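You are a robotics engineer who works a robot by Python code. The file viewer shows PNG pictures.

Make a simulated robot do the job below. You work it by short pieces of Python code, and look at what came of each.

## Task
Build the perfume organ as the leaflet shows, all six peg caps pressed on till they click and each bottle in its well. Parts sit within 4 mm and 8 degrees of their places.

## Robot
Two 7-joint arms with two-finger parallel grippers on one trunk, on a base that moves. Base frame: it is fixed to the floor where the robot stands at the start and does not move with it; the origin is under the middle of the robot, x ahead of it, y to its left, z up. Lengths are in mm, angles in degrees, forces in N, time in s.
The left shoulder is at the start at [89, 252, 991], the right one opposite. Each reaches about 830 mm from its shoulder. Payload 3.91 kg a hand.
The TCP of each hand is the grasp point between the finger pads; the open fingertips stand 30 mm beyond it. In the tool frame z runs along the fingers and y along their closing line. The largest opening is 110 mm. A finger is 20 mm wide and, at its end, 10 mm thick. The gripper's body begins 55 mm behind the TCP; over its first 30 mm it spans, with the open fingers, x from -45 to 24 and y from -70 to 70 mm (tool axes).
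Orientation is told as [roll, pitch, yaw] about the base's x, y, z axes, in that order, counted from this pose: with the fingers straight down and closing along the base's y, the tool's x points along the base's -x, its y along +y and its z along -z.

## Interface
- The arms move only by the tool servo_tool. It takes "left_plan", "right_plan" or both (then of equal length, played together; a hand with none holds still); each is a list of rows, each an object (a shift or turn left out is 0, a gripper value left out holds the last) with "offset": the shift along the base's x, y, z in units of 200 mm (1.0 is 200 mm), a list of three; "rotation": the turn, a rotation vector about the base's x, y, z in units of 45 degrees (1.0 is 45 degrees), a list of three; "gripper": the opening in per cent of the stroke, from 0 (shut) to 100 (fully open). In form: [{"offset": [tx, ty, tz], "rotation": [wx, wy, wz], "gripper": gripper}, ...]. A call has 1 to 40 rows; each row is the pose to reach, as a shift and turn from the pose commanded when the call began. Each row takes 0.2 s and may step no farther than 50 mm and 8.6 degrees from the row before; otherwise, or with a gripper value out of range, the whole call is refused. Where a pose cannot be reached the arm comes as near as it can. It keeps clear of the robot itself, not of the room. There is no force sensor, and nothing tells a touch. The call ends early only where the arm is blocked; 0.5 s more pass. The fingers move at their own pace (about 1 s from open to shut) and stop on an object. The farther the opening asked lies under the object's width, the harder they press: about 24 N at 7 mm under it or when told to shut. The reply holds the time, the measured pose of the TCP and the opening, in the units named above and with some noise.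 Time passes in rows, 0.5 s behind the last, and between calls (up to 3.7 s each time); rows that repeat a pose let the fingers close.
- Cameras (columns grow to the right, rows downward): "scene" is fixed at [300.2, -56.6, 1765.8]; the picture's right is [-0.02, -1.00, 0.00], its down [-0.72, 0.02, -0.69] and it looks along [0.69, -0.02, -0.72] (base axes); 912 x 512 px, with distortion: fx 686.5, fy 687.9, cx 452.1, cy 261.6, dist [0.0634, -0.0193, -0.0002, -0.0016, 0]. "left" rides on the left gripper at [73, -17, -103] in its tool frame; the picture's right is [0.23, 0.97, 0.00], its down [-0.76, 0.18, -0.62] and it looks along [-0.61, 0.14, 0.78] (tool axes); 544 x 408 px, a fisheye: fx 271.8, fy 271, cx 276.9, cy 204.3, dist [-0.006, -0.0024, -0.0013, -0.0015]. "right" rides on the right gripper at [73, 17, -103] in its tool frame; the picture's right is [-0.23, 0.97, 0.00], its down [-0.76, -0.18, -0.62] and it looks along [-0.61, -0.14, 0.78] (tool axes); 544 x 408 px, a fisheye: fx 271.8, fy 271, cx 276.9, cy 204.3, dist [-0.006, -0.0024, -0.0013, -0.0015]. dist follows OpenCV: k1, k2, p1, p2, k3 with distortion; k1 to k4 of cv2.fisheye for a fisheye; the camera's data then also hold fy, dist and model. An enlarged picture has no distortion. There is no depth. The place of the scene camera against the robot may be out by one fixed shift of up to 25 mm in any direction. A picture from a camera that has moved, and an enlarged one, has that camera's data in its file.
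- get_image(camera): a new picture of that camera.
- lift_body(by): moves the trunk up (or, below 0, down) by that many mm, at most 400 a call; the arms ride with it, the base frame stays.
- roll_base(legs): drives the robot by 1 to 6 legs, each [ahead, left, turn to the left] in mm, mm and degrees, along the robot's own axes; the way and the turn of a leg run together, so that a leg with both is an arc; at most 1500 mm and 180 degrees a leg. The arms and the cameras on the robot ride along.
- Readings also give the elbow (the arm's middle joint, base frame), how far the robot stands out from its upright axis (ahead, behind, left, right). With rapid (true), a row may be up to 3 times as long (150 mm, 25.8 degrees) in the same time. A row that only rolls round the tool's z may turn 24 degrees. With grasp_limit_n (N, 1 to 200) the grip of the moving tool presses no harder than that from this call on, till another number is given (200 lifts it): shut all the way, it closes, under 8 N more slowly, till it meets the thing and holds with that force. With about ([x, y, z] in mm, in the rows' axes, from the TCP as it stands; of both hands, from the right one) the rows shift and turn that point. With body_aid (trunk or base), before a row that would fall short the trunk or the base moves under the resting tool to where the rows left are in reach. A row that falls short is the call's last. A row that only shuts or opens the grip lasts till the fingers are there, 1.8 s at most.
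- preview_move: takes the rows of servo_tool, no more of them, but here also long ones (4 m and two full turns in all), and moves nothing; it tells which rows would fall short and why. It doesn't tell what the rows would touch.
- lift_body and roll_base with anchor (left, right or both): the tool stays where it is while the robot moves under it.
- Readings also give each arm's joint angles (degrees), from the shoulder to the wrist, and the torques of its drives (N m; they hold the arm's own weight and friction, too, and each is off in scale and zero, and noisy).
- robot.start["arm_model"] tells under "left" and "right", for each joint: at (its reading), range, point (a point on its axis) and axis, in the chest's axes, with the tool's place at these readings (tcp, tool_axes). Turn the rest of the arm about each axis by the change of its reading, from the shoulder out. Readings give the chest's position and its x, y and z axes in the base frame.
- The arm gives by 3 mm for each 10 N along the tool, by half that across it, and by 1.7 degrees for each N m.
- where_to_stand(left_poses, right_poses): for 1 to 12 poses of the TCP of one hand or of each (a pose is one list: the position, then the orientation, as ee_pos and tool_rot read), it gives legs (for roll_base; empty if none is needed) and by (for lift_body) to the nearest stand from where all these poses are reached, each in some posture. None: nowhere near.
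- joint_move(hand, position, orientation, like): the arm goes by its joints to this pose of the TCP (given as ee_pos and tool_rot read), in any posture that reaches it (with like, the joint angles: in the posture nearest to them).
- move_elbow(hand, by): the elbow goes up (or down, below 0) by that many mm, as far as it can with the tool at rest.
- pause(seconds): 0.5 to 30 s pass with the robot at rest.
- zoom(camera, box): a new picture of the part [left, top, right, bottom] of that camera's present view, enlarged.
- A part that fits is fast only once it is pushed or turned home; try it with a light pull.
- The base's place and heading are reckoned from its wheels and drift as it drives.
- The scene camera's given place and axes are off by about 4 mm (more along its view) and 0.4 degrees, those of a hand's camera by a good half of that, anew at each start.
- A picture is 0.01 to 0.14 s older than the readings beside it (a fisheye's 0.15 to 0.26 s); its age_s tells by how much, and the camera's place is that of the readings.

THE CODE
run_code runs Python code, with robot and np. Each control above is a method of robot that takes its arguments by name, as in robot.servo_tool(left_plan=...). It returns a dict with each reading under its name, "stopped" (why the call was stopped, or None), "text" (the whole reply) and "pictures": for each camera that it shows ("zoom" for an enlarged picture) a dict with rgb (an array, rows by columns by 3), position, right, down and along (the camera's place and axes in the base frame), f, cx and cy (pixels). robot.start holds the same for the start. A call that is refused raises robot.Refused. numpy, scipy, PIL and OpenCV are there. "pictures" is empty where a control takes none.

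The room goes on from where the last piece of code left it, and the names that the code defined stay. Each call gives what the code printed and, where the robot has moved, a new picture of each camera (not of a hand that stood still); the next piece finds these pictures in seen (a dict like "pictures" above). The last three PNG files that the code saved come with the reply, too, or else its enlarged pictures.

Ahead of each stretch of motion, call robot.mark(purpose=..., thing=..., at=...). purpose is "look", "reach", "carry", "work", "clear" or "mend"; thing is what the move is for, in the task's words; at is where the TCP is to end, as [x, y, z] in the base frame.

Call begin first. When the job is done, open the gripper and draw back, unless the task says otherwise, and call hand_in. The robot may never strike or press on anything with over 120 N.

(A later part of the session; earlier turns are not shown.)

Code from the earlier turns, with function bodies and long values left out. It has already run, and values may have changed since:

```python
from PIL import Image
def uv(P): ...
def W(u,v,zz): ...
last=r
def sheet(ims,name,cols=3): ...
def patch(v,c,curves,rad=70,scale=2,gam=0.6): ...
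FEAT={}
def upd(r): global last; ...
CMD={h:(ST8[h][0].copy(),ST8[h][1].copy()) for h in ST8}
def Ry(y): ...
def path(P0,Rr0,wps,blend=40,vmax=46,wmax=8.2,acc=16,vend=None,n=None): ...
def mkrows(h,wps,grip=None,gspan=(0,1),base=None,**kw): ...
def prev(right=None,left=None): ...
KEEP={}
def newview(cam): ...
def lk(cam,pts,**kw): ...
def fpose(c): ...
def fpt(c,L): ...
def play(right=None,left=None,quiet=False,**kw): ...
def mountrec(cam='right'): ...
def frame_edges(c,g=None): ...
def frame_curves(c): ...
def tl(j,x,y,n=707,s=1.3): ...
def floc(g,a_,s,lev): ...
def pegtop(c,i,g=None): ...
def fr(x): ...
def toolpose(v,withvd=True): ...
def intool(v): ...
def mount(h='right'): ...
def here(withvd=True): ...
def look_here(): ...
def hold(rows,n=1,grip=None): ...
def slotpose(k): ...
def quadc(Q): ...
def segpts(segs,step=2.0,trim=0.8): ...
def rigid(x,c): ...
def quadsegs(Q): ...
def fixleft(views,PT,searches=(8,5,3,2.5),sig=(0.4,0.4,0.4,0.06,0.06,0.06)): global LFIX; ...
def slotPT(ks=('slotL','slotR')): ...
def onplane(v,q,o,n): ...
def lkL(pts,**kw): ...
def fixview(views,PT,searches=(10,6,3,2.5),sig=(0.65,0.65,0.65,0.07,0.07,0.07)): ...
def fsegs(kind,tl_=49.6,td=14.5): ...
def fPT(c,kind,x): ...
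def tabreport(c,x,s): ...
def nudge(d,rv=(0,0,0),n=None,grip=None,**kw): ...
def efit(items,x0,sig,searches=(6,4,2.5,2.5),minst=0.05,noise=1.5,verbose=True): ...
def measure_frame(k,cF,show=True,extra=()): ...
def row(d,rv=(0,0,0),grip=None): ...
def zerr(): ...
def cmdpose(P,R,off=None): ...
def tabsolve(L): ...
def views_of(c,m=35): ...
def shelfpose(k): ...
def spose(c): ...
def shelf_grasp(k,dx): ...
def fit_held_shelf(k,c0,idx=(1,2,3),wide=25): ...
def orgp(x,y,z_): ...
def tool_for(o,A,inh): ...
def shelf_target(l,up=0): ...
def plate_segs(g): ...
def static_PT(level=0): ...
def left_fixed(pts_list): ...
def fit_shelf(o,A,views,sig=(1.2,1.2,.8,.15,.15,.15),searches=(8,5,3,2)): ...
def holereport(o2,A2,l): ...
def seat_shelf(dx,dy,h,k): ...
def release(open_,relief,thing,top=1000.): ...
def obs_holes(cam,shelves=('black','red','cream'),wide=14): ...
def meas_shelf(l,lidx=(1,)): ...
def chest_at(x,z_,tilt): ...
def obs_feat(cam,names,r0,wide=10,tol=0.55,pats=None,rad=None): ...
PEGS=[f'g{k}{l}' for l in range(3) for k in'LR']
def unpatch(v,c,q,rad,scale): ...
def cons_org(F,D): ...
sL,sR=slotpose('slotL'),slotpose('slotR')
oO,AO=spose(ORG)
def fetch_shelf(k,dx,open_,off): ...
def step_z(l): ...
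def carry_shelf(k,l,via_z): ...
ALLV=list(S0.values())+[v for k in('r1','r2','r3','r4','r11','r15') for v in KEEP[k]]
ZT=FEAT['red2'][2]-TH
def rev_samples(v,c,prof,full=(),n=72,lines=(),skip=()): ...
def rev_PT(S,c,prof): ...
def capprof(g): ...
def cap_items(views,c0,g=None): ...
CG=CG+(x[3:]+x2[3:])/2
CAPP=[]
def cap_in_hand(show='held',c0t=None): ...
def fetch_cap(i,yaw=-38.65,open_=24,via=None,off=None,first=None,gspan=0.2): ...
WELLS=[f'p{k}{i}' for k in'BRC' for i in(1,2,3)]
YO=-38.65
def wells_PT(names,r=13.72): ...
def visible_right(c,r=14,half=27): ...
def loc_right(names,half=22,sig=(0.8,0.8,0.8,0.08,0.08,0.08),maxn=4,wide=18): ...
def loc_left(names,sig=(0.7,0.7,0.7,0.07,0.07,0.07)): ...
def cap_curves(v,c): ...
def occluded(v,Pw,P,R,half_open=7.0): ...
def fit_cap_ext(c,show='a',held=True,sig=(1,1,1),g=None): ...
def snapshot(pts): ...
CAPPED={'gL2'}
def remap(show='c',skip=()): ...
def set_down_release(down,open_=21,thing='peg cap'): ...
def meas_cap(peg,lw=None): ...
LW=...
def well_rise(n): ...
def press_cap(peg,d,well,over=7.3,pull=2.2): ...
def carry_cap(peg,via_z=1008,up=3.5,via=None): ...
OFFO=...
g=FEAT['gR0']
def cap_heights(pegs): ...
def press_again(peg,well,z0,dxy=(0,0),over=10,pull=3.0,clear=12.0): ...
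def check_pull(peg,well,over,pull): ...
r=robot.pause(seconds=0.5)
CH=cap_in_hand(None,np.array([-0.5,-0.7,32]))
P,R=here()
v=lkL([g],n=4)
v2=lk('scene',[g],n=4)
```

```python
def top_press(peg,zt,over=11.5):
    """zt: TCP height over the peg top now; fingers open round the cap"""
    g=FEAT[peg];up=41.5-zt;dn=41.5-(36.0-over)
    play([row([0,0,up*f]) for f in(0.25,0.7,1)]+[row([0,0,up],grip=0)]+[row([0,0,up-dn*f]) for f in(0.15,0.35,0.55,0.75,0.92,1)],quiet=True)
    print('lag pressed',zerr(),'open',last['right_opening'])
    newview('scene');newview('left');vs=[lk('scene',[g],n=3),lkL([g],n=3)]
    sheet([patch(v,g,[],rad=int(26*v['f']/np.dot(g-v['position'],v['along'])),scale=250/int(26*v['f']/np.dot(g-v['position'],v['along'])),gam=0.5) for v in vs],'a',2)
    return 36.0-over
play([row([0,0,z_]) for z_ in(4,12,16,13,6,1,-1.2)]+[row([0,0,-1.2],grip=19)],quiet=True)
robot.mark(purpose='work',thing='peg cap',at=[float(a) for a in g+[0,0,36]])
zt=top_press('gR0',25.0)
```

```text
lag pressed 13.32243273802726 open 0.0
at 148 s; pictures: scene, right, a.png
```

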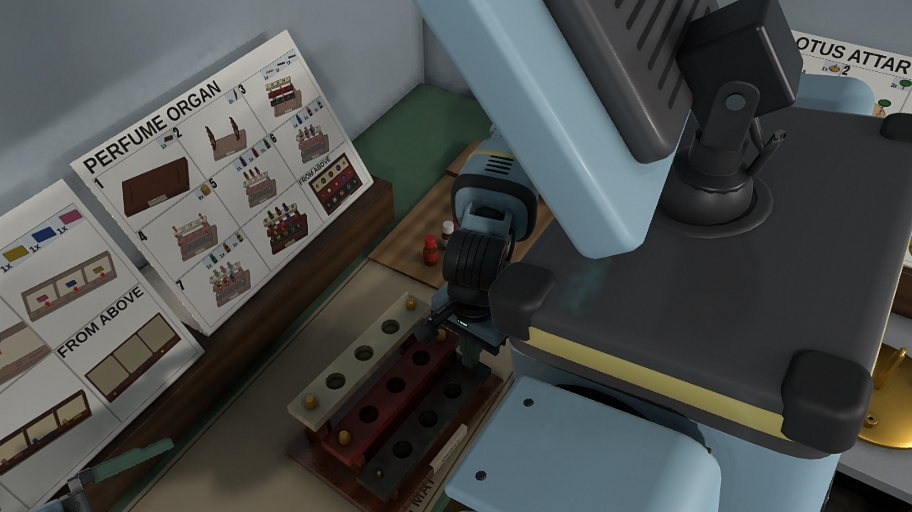

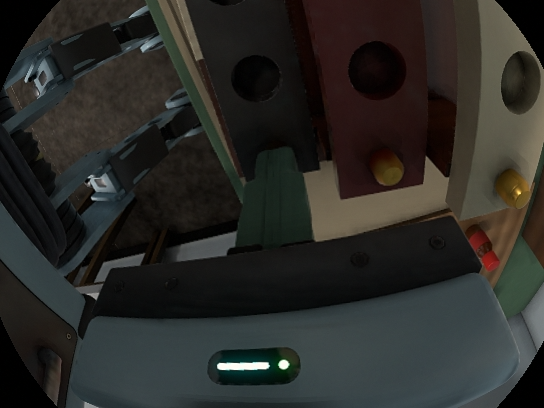

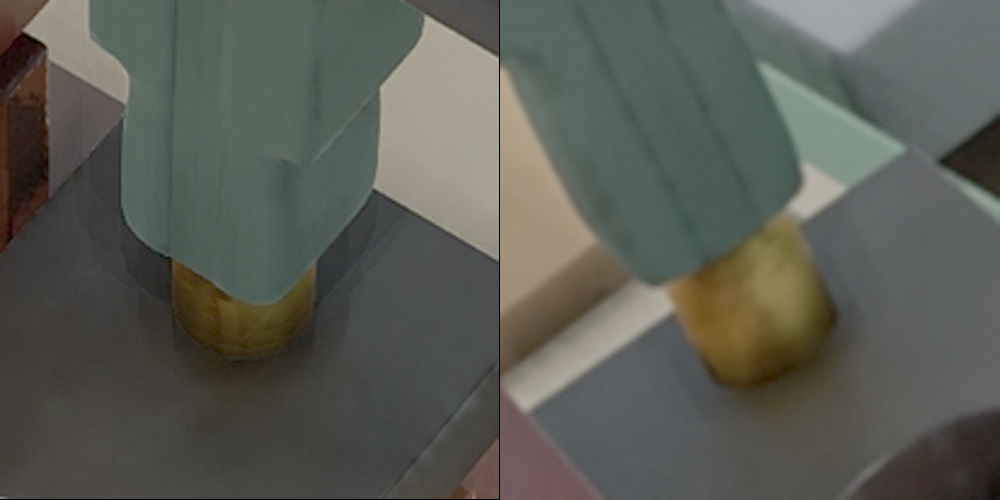

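```python
import inspect
g=FEAT['gR0']
robot.mark(purpose='work',thing='peg cap',at=[float(a) for a in g+[0,0,28.5]])
up=17.;dn=16.
play([row([0,0,up*f]) for f in(0.3,0.75)]+[row([0,0,up],grip=19),row([0,0,up],grip=19)]+[row([0,0,up-dn*f]) for f in(0.25,0.7,1)]+[row([0,0,up-dn],grip=0)],quiet=True)
print('open',last['right_opening'],'lag',zerr())
w0=[well_rise(n) for n in('pB3','pB2','pB1')];print('before',w0)
newview('left');newview('right')
c=fit_cap_ext(g+[0,0,-8.6],show='a',g=g,sig=(.6,.6,1.5));print('cap',AO@(c-g))
play([row([0,0,3.2*f]) for f in(0.45,0.88,0.99,1)],quiet=True);print('lag pulled',zerr())
w1=[well_rise(n) for n in('pB3','pB2','pB1')];print('after',w1,np.array(w1)-w0)
newview('left');newview('right')
c=fit_cap_ext(g+[0,0,-6.4],show='b',g=g,sig=(.6,.6,1.5));print('cap',AO@(c-g))
```

```text
open 13.8 lag -0.7448652170924106
before [0.44, 0.32, 0.1]
efit [0.54 0.57 0.27] +- [0.2  0.1  0.18] n [30, 54] med px 0.46
cap [ 0.06  0.78 -8.33]
lag pulled -1.2984676620945947
after [1.58, 1.11, 0.64] [1.14 0.79 0.54]
efit [ 0.48  0.54 -0.39] +- [0.2  0.08 0.17] n [40, 64] med px 0.44
cap [ 0.03  0.72 -6.79]
at 152 s; pictures: scene, right, a.png, b.png
```

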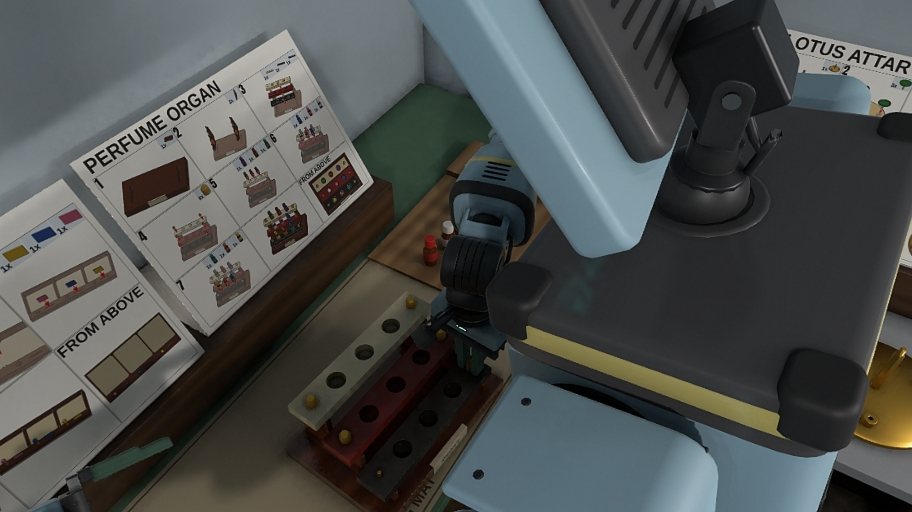

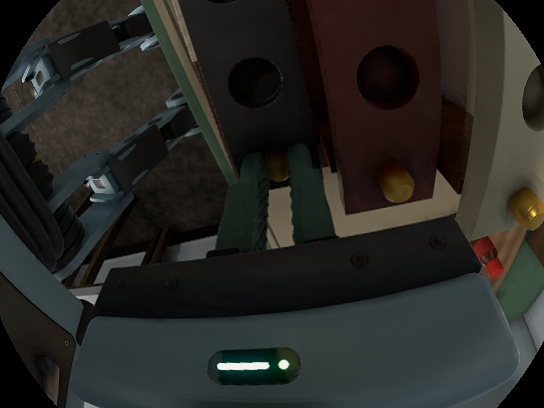

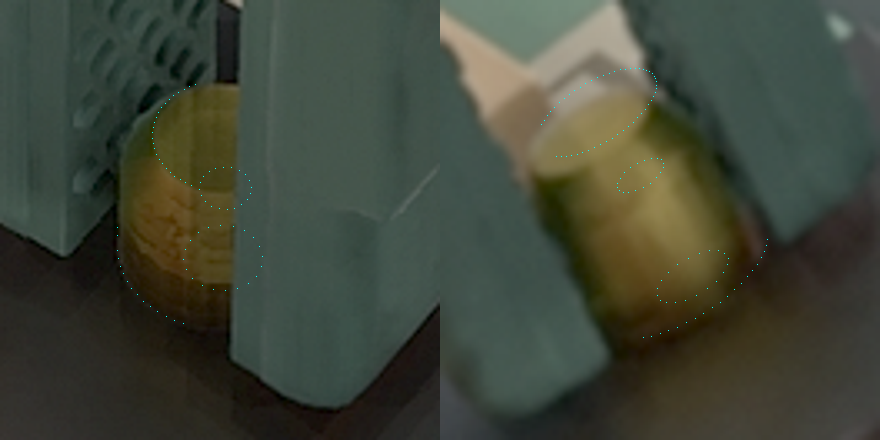

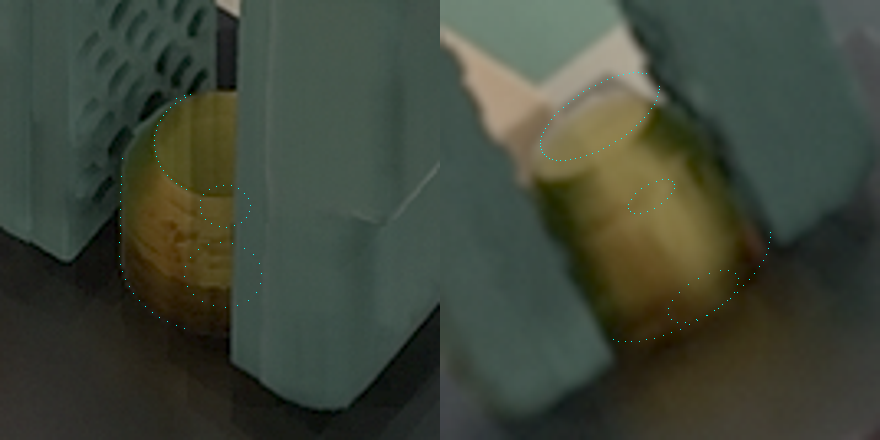

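```python
print({n:well_rise(n) for n in WELLS})
v=lkL([g],n=3);vs=lk('scene',[g],n=3)
sheet([patch(x,g,[],rad=int(22*x['f']/np.dot(g-x['position'],x['along'])),scale=260/int(22*x['f']/np.dot(g-x['position'],x['along'])),gam=0.45) for x in (v,vs)],'a',2)
```

```text
{'pB1': 0.65, 'pB2': 1.11, 'pB3': 1.56, 'pR1': 0.63, 'pR2': 0.95, 'pR3': 1.19, 'pC1': 0.53, 'pC2': 0.72, 'pC3': 0.95}
at 152 s; pictures: a.png
```

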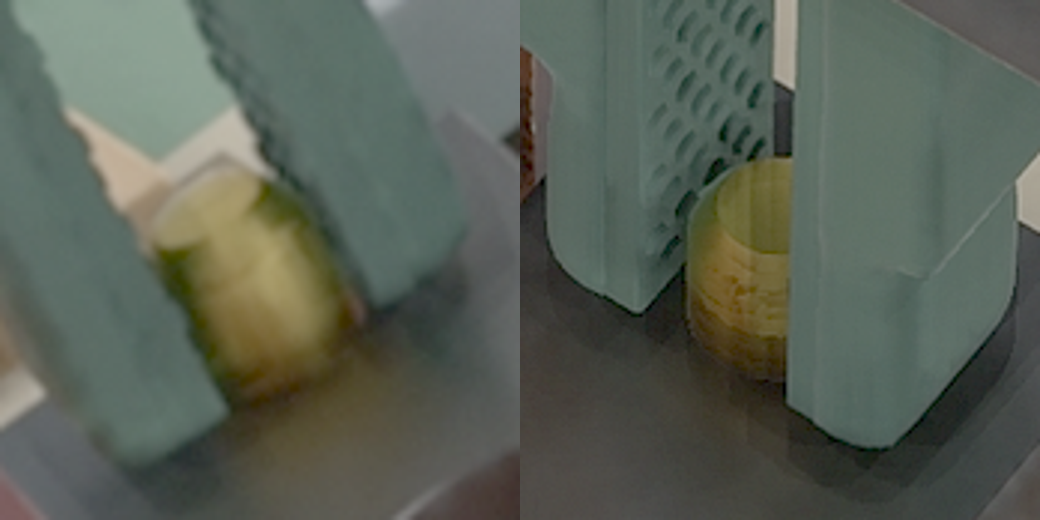

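```python
CAPPED.add('gR0');CAPPED.discard('gL1')
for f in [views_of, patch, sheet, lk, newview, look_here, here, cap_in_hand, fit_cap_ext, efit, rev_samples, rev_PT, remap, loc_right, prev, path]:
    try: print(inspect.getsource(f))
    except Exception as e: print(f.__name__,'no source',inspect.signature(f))
print(len(ALLV))
```

```text
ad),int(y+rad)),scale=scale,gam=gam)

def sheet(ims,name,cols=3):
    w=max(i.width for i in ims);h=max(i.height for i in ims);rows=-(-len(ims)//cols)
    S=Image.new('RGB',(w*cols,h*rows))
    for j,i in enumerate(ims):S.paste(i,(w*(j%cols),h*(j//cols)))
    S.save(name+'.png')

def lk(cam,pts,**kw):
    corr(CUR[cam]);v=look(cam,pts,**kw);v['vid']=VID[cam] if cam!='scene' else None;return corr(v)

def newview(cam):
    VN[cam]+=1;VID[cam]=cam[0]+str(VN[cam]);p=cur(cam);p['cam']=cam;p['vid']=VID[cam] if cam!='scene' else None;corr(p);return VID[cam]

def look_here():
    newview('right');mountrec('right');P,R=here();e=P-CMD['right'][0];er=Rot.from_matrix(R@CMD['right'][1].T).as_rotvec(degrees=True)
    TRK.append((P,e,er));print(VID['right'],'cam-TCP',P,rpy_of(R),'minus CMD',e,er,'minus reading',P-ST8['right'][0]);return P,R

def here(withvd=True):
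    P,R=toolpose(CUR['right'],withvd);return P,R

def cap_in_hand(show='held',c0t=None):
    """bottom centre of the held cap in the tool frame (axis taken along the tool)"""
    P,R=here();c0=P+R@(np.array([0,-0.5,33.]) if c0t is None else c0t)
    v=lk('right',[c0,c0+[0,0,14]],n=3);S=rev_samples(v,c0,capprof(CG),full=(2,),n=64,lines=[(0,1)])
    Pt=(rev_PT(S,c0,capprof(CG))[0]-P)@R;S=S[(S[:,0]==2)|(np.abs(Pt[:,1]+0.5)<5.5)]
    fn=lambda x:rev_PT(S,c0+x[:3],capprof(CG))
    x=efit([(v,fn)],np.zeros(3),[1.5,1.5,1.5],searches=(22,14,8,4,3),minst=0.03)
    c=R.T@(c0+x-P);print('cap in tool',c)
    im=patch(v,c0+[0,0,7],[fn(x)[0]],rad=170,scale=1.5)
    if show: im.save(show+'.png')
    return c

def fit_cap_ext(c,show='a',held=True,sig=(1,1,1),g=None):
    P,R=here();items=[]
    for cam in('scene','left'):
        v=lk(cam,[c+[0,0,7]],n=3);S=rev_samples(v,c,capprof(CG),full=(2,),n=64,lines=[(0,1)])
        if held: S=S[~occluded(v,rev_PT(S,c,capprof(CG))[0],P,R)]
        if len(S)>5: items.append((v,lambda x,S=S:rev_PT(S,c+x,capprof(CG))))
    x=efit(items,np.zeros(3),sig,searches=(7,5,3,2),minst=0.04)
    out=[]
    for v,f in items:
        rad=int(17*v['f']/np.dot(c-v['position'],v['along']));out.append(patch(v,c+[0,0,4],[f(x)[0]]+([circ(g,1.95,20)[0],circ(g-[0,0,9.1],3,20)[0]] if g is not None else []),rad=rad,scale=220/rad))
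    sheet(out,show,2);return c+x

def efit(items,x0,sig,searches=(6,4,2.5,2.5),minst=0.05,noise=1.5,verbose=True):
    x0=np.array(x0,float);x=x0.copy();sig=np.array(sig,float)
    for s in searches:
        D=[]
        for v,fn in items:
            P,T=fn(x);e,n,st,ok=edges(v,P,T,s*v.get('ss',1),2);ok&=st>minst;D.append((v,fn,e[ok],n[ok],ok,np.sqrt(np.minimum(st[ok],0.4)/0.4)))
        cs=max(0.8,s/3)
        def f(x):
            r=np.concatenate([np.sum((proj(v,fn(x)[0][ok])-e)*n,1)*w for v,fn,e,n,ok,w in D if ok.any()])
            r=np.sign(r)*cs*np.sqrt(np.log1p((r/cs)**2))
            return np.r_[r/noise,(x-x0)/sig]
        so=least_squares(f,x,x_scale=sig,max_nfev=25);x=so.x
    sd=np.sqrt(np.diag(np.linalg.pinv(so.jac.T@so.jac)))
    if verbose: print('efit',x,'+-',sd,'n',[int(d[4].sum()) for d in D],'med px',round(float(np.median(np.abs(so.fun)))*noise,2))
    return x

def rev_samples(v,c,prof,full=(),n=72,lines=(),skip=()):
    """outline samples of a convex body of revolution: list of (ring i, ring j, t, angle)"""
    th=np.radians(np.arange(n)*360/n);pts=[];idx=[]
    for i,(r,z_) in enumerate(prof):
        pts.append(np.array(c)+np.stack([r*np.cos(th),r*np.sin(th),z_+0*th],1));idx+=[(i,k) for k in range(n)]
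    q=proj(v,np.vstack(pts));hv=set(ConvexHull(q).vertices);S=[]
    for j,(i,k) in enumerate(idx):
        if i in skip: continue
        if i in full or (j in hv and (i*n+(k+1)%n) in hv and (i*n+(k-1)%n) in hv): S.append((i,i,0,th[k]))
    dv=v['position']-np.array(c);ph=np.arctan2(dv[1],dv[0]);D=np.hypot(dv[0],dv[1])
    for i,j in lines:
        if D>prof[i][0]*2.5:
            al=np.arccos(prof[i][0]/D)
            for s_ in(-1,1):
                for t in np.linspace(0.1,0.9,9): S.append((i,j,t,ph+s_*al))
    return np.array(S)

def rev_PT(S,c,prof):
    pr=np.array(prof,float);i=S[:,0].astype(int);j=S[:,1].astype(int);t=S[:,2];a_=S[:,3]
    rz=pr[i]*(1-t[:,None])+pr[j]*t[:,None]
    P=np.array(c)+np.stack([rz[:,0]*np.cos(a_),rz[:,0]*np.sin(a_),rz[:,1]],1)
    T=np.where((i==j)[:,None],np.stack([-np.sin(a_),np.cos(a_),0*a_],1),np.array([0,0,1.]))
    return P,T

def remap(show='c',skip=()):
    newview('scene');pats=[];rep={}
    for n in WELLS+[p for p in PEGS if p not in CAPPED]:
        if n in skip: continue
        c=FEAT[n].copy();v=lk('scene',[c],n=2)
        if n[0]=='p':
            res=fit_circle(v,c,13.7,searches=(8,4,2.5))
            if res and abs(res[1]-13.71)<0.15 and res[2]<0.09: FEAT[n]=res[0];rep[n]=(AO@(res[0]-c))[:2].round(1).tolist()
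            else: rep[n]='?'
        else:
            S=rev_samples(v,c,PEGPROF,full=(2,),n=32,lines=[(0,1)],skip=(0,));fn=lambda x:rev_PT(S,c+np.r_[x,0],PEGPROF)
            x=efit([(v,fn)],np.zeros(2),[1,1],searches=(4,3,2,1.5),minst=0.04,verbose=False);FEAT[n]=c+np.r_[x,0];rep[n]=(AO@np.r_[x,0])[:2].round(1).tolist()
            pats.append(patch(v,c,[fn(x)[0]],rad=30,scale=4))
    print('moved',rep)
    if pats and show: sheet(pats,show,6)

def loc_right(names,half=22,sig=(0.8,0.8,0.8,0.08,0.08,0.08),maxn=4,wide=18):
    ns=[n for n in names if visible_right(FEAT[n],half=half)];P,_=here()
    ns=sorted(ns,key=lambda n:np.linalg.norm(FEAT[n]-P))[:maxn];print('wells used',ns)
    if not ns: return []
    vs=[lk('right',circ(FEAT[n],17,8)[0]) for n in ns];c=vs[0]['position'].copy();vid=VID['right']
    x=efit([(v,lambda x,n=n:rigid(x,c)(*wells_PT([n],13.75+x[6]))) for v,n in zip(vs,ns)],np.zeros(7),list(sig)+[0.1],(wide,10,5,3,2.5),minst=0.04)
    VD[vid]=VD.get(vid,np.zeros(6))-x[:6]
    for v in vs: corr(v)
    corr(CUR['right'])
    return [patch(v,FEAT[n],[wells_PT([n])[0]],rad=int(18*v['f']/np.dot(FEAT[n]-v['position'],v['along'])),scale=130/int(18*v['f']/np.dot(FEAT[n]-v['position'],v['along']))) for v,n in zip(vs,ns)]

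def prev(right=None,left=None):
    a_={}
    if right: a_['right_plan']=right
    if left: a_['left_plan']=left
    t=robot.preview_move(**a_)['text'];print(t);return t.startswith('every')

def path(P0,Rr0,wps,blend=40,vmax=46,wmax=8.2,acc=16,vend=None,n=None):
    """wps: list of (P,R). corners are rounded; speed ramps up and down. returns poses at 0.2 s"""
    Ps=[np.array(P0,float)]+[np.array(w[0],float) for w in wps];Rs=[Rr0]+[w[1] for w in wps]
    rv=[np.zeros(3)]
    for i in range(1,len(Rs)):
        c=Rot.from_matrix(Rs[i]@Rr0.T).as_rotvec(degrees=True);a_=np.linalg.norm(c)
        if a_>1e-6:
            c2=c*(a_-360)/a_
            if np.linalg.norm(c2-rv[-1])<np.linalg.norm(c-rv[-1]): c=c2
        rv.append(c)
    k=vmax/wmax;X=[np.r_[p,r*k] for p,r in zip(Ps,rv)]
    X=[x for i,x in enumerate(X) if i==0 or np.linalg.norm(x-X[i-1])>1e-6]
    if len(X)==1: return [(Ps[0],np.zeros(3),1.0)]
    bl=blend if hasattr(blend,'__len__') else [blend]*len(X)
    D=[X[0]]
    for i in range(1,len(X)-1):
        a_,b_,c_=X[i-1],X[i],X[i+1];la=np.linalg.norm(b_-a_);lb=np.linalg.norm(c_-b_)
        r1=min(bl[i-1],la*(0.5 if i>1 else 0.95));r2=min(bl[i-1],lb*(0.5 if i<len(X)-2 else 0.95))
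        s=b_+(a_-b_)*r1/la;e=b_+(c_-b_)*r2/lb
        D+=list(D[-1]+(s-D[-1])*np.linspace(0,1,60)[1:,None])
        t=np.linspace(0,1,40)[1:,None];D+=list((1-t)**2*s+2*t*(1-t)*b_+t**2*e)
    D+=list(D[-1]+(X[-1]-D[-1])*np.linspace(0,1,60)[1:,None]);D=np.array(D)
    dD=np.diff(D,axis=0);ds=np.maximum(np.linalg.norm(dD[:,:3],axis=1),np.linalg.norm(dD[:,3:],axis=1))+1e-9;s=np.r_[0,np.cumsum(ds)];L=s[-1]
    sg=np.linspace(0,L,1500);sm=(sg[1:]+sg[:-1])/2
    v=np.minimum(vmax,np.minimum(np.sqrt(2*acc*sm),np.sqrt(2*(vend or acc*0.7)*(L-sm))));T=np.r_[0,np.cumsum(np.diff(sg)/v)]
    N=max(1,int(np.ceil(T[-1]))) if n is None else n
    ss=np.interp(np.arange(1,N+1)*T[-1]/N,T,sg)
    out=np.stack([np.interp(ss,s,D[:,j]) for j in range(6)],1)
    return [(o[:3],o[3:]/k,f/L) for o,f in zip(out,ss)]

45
at 152 s; pictures: none, as the robot has not moved
```

```python
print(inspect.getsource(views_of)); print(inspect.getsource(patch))
vs=views_of(CAPP[5])
print(len(vs))
for v in vs: print(v.get('cam'),v.get('vid'),v['rgb'].shape,round(v['f']),v['position'].round(0),round(v['f']/np.dot(CAPP[5]-v['position'],v['along']),2))
```

```text
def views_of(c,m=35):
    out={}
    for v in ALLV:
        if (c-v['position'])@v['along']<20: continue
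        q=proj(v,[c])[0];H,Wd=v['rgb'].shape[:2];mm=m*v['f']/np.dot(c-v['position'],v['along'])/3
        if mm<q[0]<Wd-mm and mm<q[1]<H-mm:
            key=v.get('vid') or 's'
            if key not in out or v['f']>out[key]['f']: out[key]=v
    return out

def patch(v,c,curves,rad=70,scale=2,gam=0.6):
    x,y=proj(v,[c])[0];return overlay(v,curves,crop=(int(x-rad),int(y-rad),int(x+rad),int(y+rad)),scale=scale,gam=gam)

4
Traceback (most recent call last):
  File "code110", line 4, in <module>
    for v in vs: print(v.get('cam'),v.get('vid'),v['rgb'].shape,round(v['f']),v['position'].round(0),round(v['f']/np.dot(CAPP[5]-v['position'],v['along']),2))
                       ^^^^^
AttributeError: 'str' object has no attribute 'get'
at 152 s; pictures: none, as the robot has not moved
```

```python
for k,v in vs.items(): print(k,v['rgb'].shape,round(v['f']),v['position'].round(0),round(v['f']/np.dot(CAPP[5]-v['position'],v['along']),2))
ims=[]
for k,v in vs.items():
    mm=v['f']/np.dot(CAPP[5]-v['position'],v['along']);rad=int(90*mm)
    cur_=[np.array([W(u,vv,ZT) for u in np.arange(150,240,2.)]) for vv in(255,275,295)]+[np.array([W(u,vv,ZT) for vv in np.arange(240,310,2.)]) for u in(167,187,207)]
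    ims.append(patch(v,CAPP[5],cur_,rad=rad,scale=300/rad))
sheet(ims,'a',2)
print([k for k in KEEP] if isinstance(KEEP,dict) else len(KEEP))
```

```text
s (514, 912, 3) 4121 [ 312.  -34. 1738.] 2.97
r1 (544, 544, 3) 1264 [1039. -132. 1194.] 2.85
r2 (544, 544, 3) 1296 [1225. -101. 1153.] 3.99
r3 (544, 544, 3) 1172 [1471. -115. 1058.] 5.02
['r1', 'r2', 'r3', 'r4', 'r11', 'r15']
at 152 s; pictures: a.png
```

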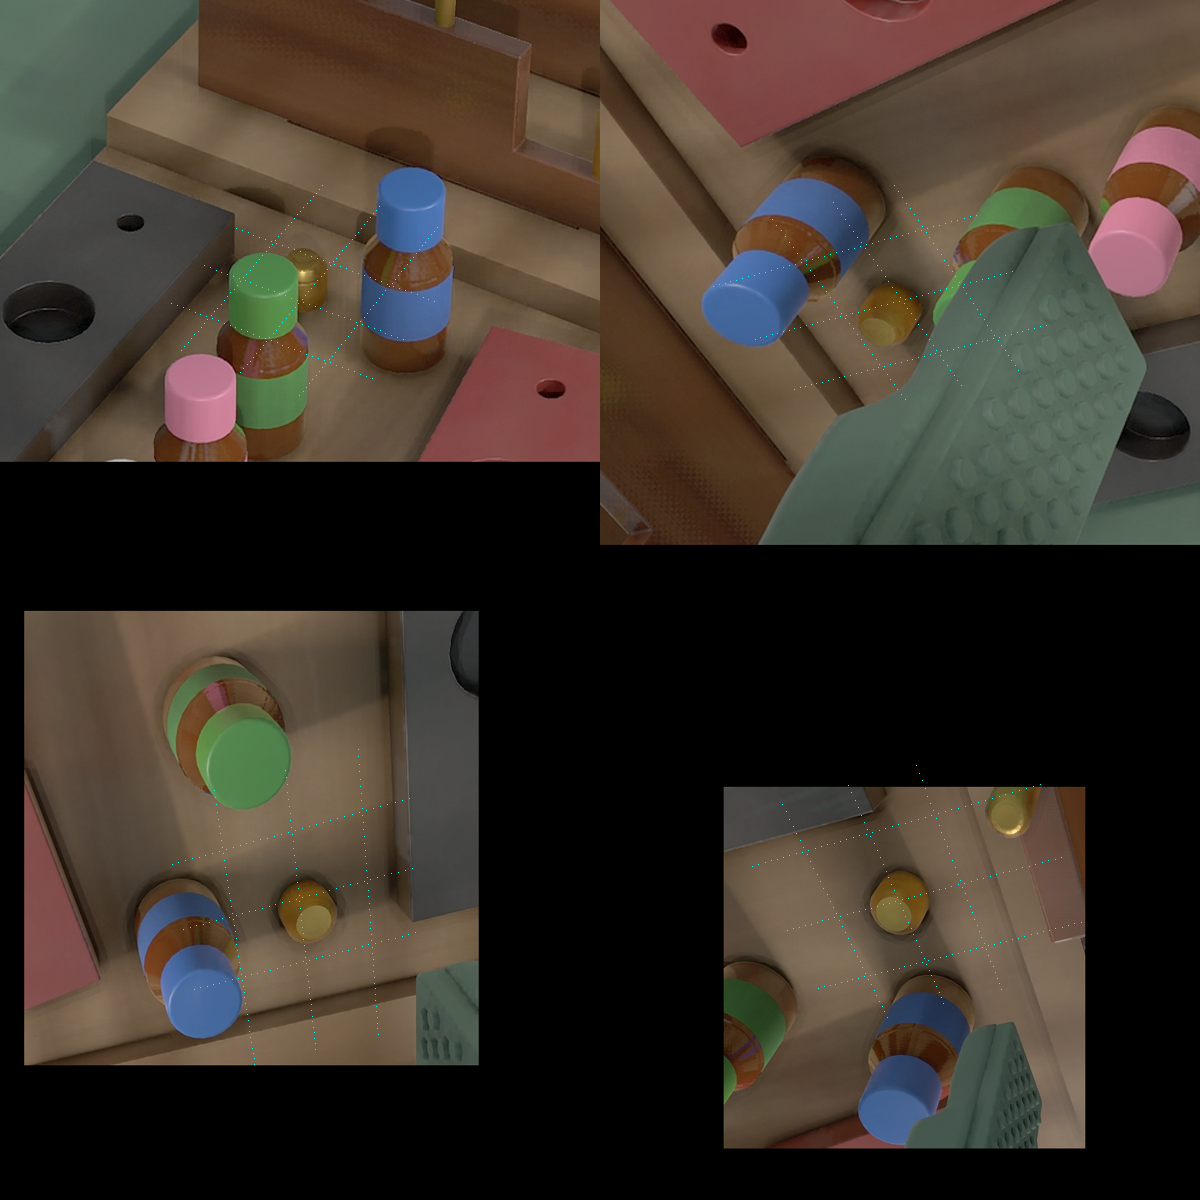

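```python
set_down_release(3.0,open_=21)
def fetch_cap2(i,yaw,open_,off):
    G=CAPP[i].copy();G[2]=ZT+3.0+30;RG=Ry(yaw);G=G-RG@np.array([0,-0.5,0]);Gc,Rc=cmdpose(G,RG,off=off);P0,R0_=CMD['right']
    wp=[([P0[0],P0[1],1003],R0_),(W(-130,165,1003),Ry(-55)),([Gc[0],Gc[1],945],Rc),(Gc,Rc)]
    rr=hold(mkrows('right',wp,blend=[30,60,25,25],grip=open_,gspan=(0.2,1)),1,0)
    if prev(rr):
        robot.mark(purpose='reach',thing='peg cap',at=[float(a) for a in G])
        play(rr);look_here();return cap_in_hand()
CH=fetch_cap2(5,-120,23,np.array([3.3,0,-0.7]))
```

```text
every row is in reach
right t 157.0 n 19 pos [1363.1 -126.   858. ] rpy [-0.2, 0.1, -120.0] err [ 1.34 -0.57 -1.92] [0.09 0.17 0.1 ] open 14.1 q [81.7, 53.8, -97.3, 69.4, -92.4, 65.5, 11.5] chest [705.7, -277.2, 1253.6]
r55 cam-TCP [1365.32 -124.25  858.28] [  -0.23    0.11 -120.  ] minus CMD [ 3.57  1.19 -1.65] [0.11 0.2  0.1 ] minus reading [2.22 1.75 0.28]
efit [0.05 0.5  0.75] +- [0.13 0.14 0.31] n [95] med px 0.4
cap in tool [ 0.46 -0.71 32.26]
at 157 s; pictures: scene, right, held.png
```

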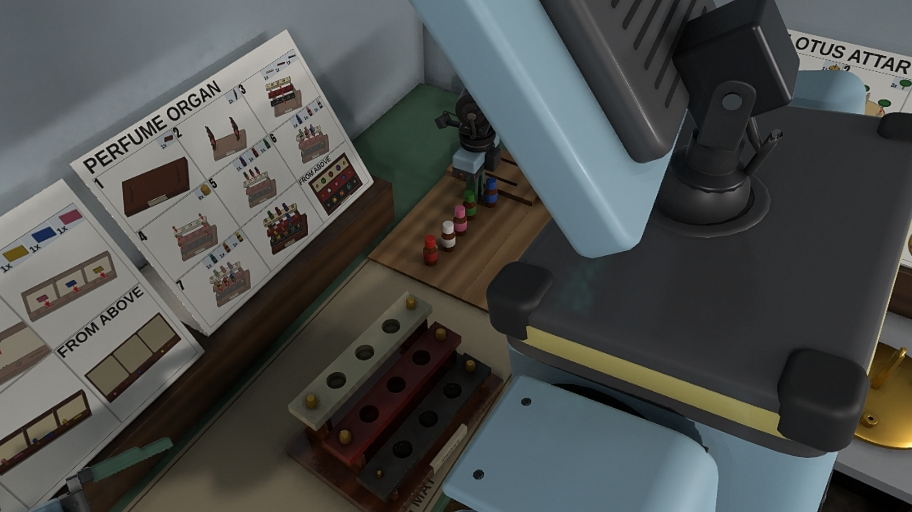

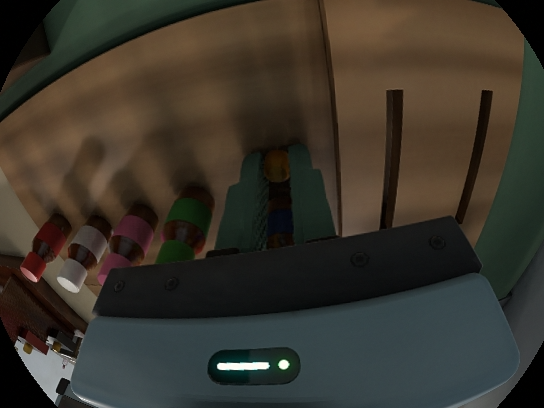

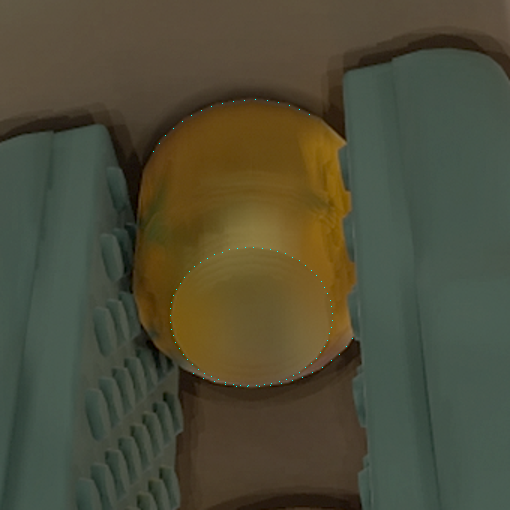

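```python
CAPPED.add('gL1')
remap()
CAPPED.discard('gL1')
newview('left')
cap_heights(['gR0','gR1','gR2','gL1','gL2'])
for n in WELLS+PEGS: print(n,FEAT[n],(AO@(FEAT[n]-oO)).round(1))
```

```text
moved {'pB1': [-0.1, 0.2], 'pB2': [-0.1, 0.5], 'pB3': [-0.1, 0.7], 'pR1': [-0.1, 0.2], 'pR2': [-0.1, 0.4], 'pR3': [-0.1, 0.6], 'pC1': [0.1, 0.1], 'pC2': [0.0, 0.2], 'pC3': [0.0, 0.3], 'gL0': [-0.1, -0.0]}
efit [ 1.25  0.49 -1.1 ] +- [0.14 0.06 0.17] n [106, 93] med px 0.4
gR0 [ 0.67  1.16 -9.3 ] gap -0.54
efit [ 1.43  0.19 -1.31] +- [0.14 0.05 0.15] n [127, 75] med px 0.24
gR1 [ 1.    1.04 -9.51] gap -0.62
efit [ 1.76  0.1  -1.76] +- [0.13 0.06 0.11] n [120, 89] med px 0.5
gR2 [ 1.31  1.17 -9.96] gap -0.86
efit [0.99 0.55 0.28] +- [0.09 0.04 0.12] n [133, 61] med px 0.33
gL1 [ 0.43  1.05 -7.92] gap 0.97
efit [ 1.4   0.52 -1.77] +- [0.1  0.05 0.13] n [121, 59] med px 0.38
gL2 [ 0.77  1.28 -9.97] gap -0.85
pB1 [785.39  14.31 876.07] [-57.6 -55.7  36.2]
pB2 [830.72 -21.91 876.05] [  0.4 -55.7  36.2]
pB3 [876.09 -58.12 876.05] [ 58.4 -55.6  36.2]
pR1 [821.01  58.6  911.29] [-57.5   1.1  71.4]
pR2 [866.25  22.28 911.27] [ 0.5  1.  71.4]
pR3 [911.65 -14.08 911.29] [58.7  1.  71.4]
pC1 [853.82 101.53 946.42] [-58.6  55.1 106.6]
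pC2 [899.    65.11 946.41] [ -0.6  54.9 106.5]
pC3 [944.2   28.71 946.41] [ 57.4  54.7 106.5]
gL0 [749.04  44.77 884.79] [-105.   -54.6   44.9]
gR0 [913.11 -87.4  884.8 ] [105.6 -55.4  44.9]
gL1 [782.93  87.28 920.16] [-105.1   -0.3   80.3]
gR1 [947.25 -44.   920.16] [105.2  -0.2  80.3]
gL2 [817.37 130.39 955.53] [-105.1   54.9  115.7]
gR2 [981.52  -0.8  955.52] [105.   55.  115.6]
at 157 s; pictures: c.png, a.png
```

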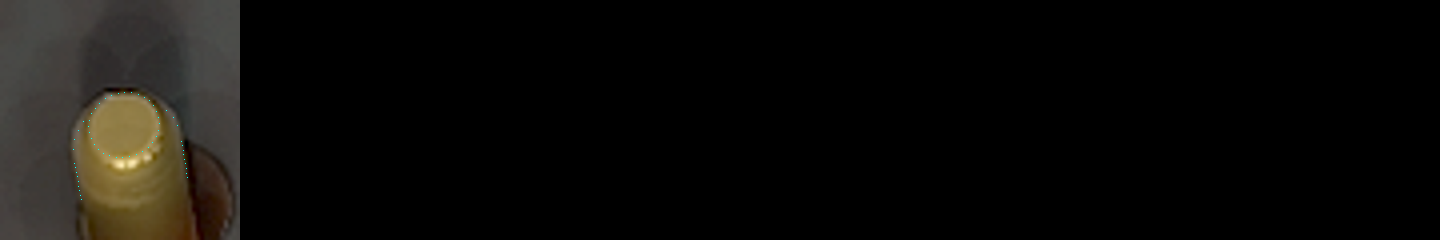

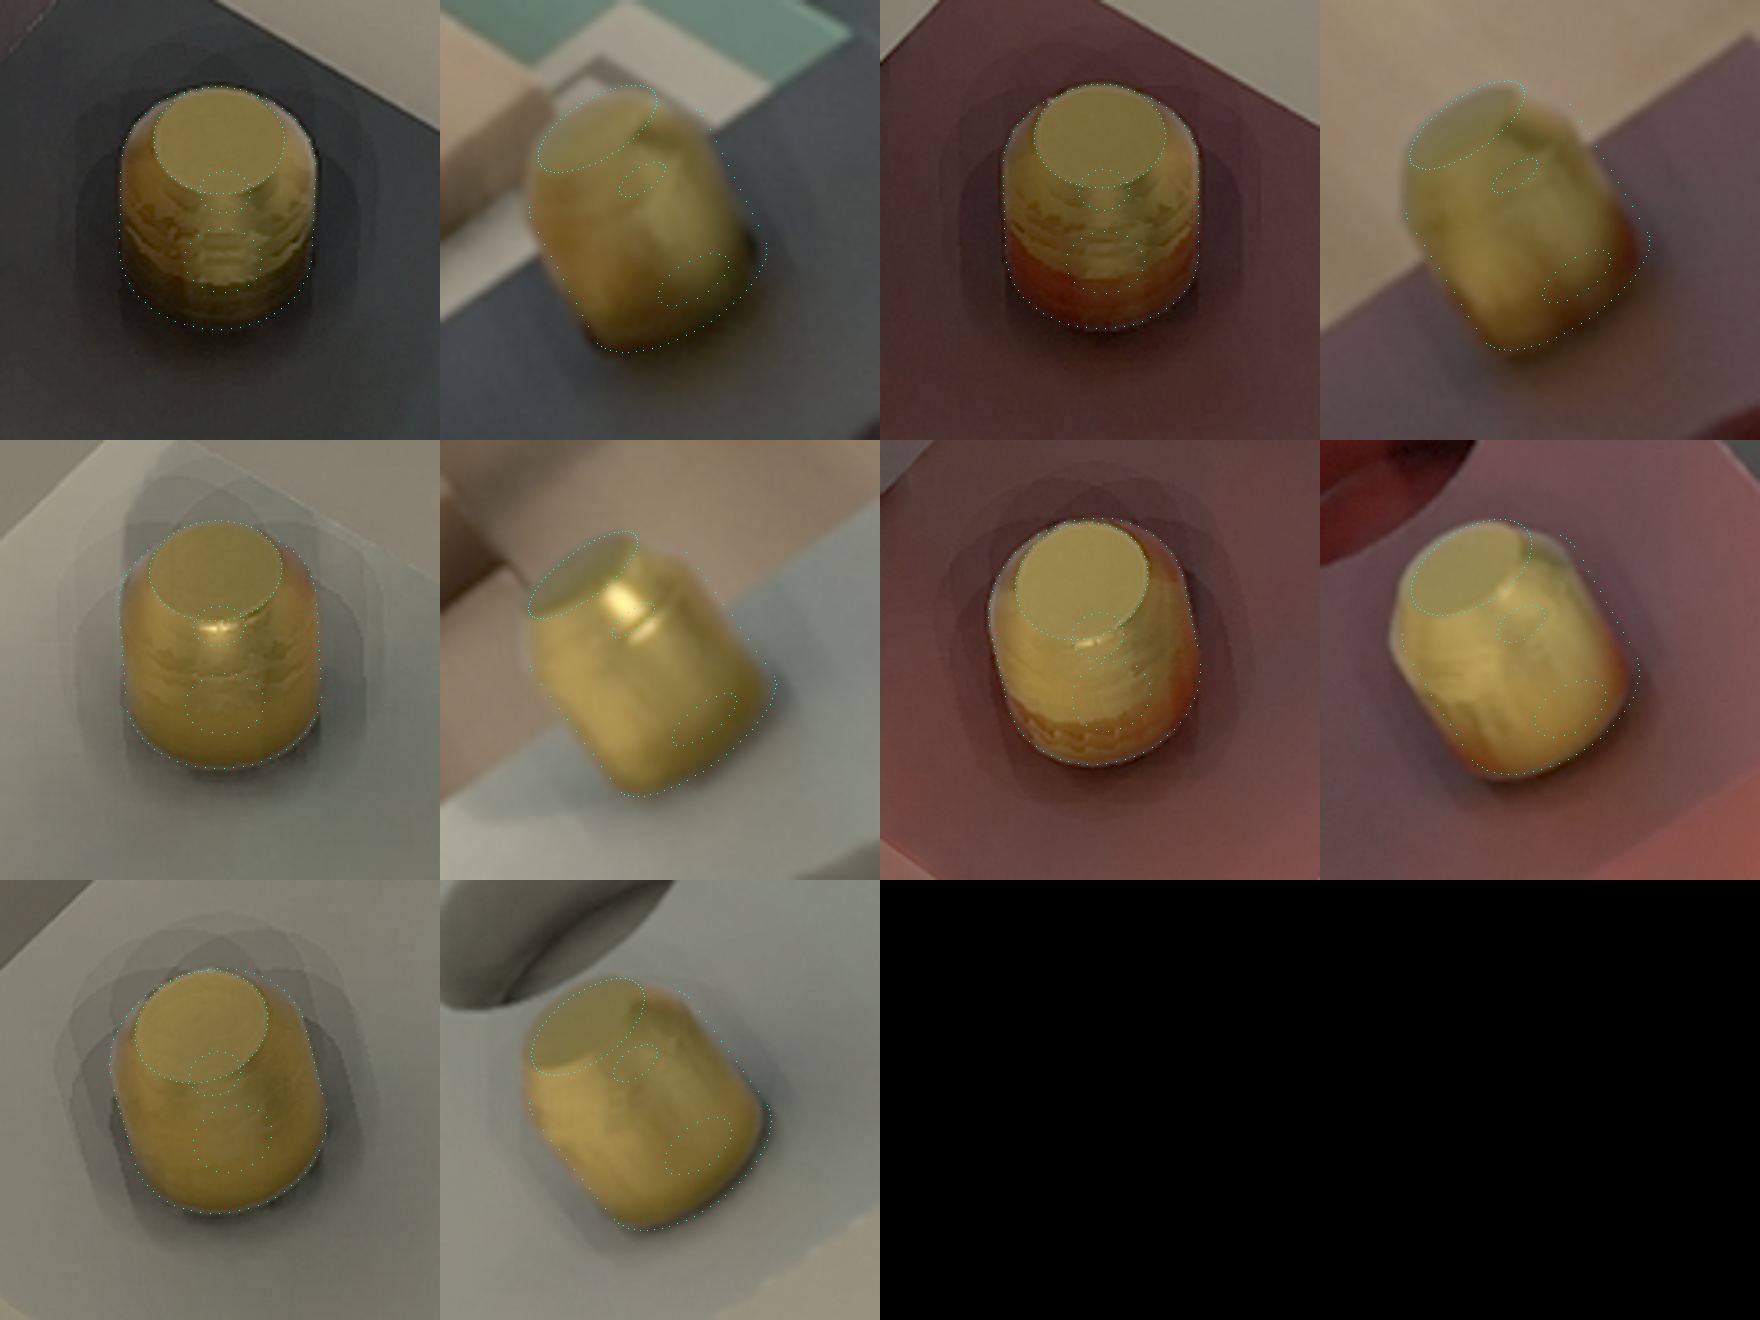

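```python
loc_left(WELLS)
for n in ['gR0','gR1','gR2','gL1','gL2']:
    g=FEAT[n];c=fit_cap_ext(g+[0,0,-8.2],show='c',held=False,g=g,sig=(.7,.7,1.5));print(n,AO@(c-g))
print(LW)
RT=Ry(YO);T=FEAT['gL0']+[0,0,3.5]-RT@CH;Tc,Rc=cmdpose(T,RT,off=OFFO);P0,R0_=CMD['right']
rr=mkrows('right',[([P0[0],P0[1],950],R0_),(W(-120,150,1008),Rc),([Tc[0],Tc[1],1000],Rc),(Tc+[0,0,1.0],Rc)],blend=[25,50,20,20],acc=14,vend=8)
rr.append(dict(rr[-1],offset=[rr[-1]['offset'][0],rr[-1]['offset'][1],rr[-1]['offset'][2]-1.0/200]))
for w in rr:
    p=P0+np.array(w['offset'])*200;print((AO@(p-oO)).round(0),p[2].round(0),np.round(uv(p)),round(w['rotation'][2]*45))
prev(rr)
```

```text
efit [0.97 0.45 0.11 0.05 0.05 0.03] +- [0.35 0.32 0.35 0.03 0.04 0.04] n [432] med px 0.17
efit [0.25 0.52 0.16] +- [0.12 0.06 0.16] n [109, 100] med px 0.33
gR0 [-0.13  0.56 -8.04]
efit [ 0.81  0.16 -0.61] +- [0.12 0.05 0.14] n [126, 100] med px 0.25
gR1 [ 0.54  0.63 -8.81]
efit [ 0.82  0.02 -0.8 ] +- [0.14 0.06 0.13] n [118, 92] med px 0.53
gR2 [ 0.62  0.53 -9.  ]
efit [0.59 0.45 0.89] +- [0.06 0.04 0.08] n [130, 120] med px 0.22
gL1 [ 0.18  0.72 -7.31]
efit [ 0.51  0.22 -0.39] +- [0.08 0.04 0.09] n [120, 95] med px 0.29
gL2 [ 0.26  0.49 -8.59]
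{'gR2': ['pC1', 'pC2', 'pR1', 'pR2', 'pR3'], 'gR1': ['pC1', 'pR1', 'pR2', 'pB1', 'pB2'], 'gR0': ['pR1', 'pR2', 'pB1', 'pB2'], 'gL1': ['pC1', 'pC2', 'pB1', 'pB2'], 'gL0': ['pC1', 'pC2', 'pR1', 'pR2'], 'gL2': ['pB1', 'pB2', 'pR1', 'pR2']}
[480. 195.  28.] 868.0 [185. 273.] 0
[480. 195.  48.] 888.0 [185. 273.] 0
[480. 195.  82.] 922.0 [185. 273.] 0
[464. 187. 113.] 953.0 [169. 267.] 4
[436. 172. 119.] 959.0 [139. 255.] 12
[408. 156. 125.] 964.0 [109. 243.] 20
[380. 141. 130.] 970.0 [ 80. 231.] 28
[352. 126. 136.] 976.0 [ 50. 219.] 36
[323. 111. 141.] 981.0 [ 21. 207.] 44
[295.  96. 147.] 987.0 [ -9. 195.] 52
[267.  81. 153.] 993.0 [-39. 183.] 60
[239.  66. 158.] 998.0 [-68. 171.] 68
[210.  50. 164.] 1004.0 [-98. 159.] 75
[170.  34. 167.] 1007.0 [-140.  146.] 81
[128.  19. 166.] 1006.0 [-183.  137.] 81
[ 86.   6. 165.] 1005.0 [-227.  128.] 81
[ 44.  -8. 164.] 1004.0 [-270.  119.] 81
[  2. -21. 163.] 1003.0 [-313.  110.] 81
[-40. -35. 162.] 1002.0 [-357.  101.] 81
[-80. -48. 161.] 1001.0 [-398.   93.] 81
[-105.  -56.  145.] 985.0 [-423.   87.] 81
[-105.  -56.  118.] 958.0 [-424.   87.] 81
[-105.  -56.   99.] 939.0 [-424.   87.] 81
[-105.  -56.   87.] 927.0 [-424.   87.] 81
[-105.  -56.   82.] 922.0 [-424.   87.] 81
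[-105.  -56.   81.] 921.0 [-424.   87.] 81
every row is in reach
at 157 s; pictures: scene, c.png
```

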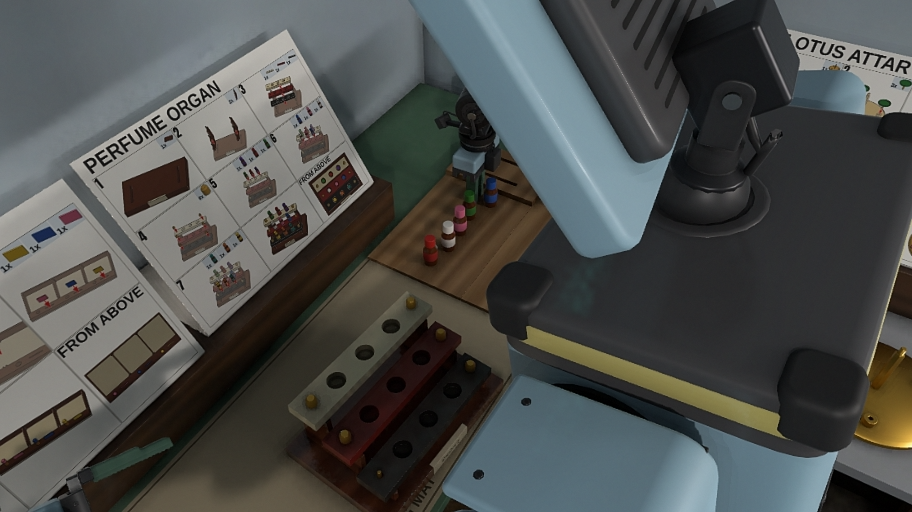

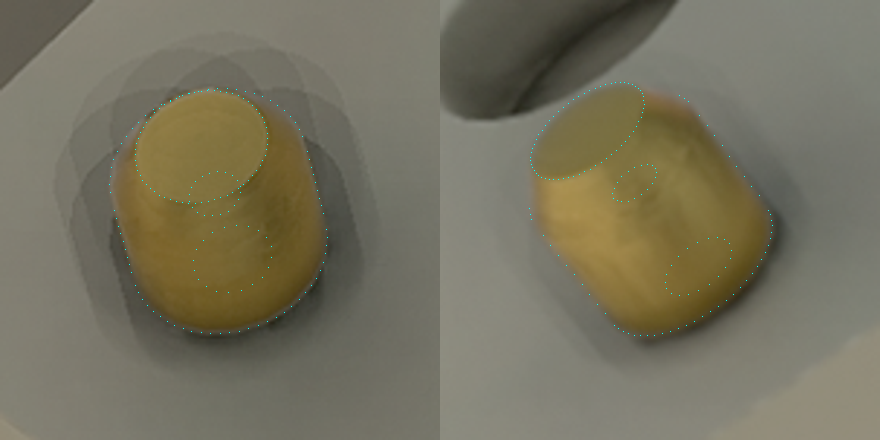

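```python
def cap_z_scene(n,dxy=None):
    g=FEAT[n];c=g+[0,0,-8.4]
    v=lk('scene',[c+[0,0,7]],n=3);S=rev_samples(v,c,capprof(CG),full=(2,),n=64,lines=[(0,1)])
    d=v['position']-c;d[2]=0;d/=np.linalg.norm(d);s=np.array([-d[1],d[0],0])
    x=efit([(v,lambda x:rev_PT(S,c+s*x[0]+[0,0,x[1]],capprof(CG)))],np.zeros(2),[1,2],searches=(7,5,3,2),minst=0.04,verbose=False)
    return x[0].round(2),(x[1]-8.4).round(2),(AO@s)[:2].round(2),(AO@d)[:2].round(2)
for n in ['gR0','gR1','gR2','gL1','gL2']: print(n,cap_z_scene(n))
robot.mark(purpose='carry',thing='peg cap',at=[float(a) for a in T-[0,0,3.5+8.2]])
play(rr);d,d2=meas_cap('gL0')
```

```text
gR0 (np.float64(-0.57), np.float64(-7.7), array([ 0.55, -0.83]), array([-0.83, -0.55]))
gR1 (np.float64(-0.17), np.float64(-7.71), array([ 0.61, -0.79]), array([-0.79, -0.61]))
gR2 (np.float64(0.01), np.float64(-7.93), array([ 0.66, -0.75]), array([-0.75, -0.66]))
gL1 (np.float64(-0.28), np.float64(-6.16), array([ 0.8, -0.6]), array([-0.6, -0.8]))
gL2 (np.float64(-0.07), np.float64(-7.74), array([ 0.84, -0.55]), array([-0.55, -0.84]))
right t 162.5 n 26 pos [749.1  43.4 918.7] rpy [0.0, -0.1, -38.9] err [ 0.96 -0.24 -2.35] [-0.16 -0.03 -0.15] open 14.0 q [86.6, -12.5, -102.8, 88.1, -102.9, 80.0, 16.9] chest [705.6, -277.2, 1253.6]
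r56 cam-TCP [750.86  43.74 918.96] [  0.01  -0.01 -38.94] minus CMD [ 2.72  0.1  -2.09] [-0.1   0.04 -0.19] minus reading [1.76 0.34 0.26]
wells used []
true-CMD [ 2.72  0.1  -2.09] RIGHT: cap bottom minus peg top (organ axes) [ 1.61 -0.37  1.91] tilt [ 0.01 -0.01]
efit [ 0.48  0.75 -0.22  0.03  0.02  0.07] +- [0.43 0.41 0.43 0.05 0.05 0.05] n [178] med px 0.21
efit [-0.36  1.28  1.73] +- [0.12 0.08 0.12] n [26, 59] med px 0.4
EXT: [0.53 0.4  3.64]
at 163 s; pictures: scene, right, b.png, a.png
```

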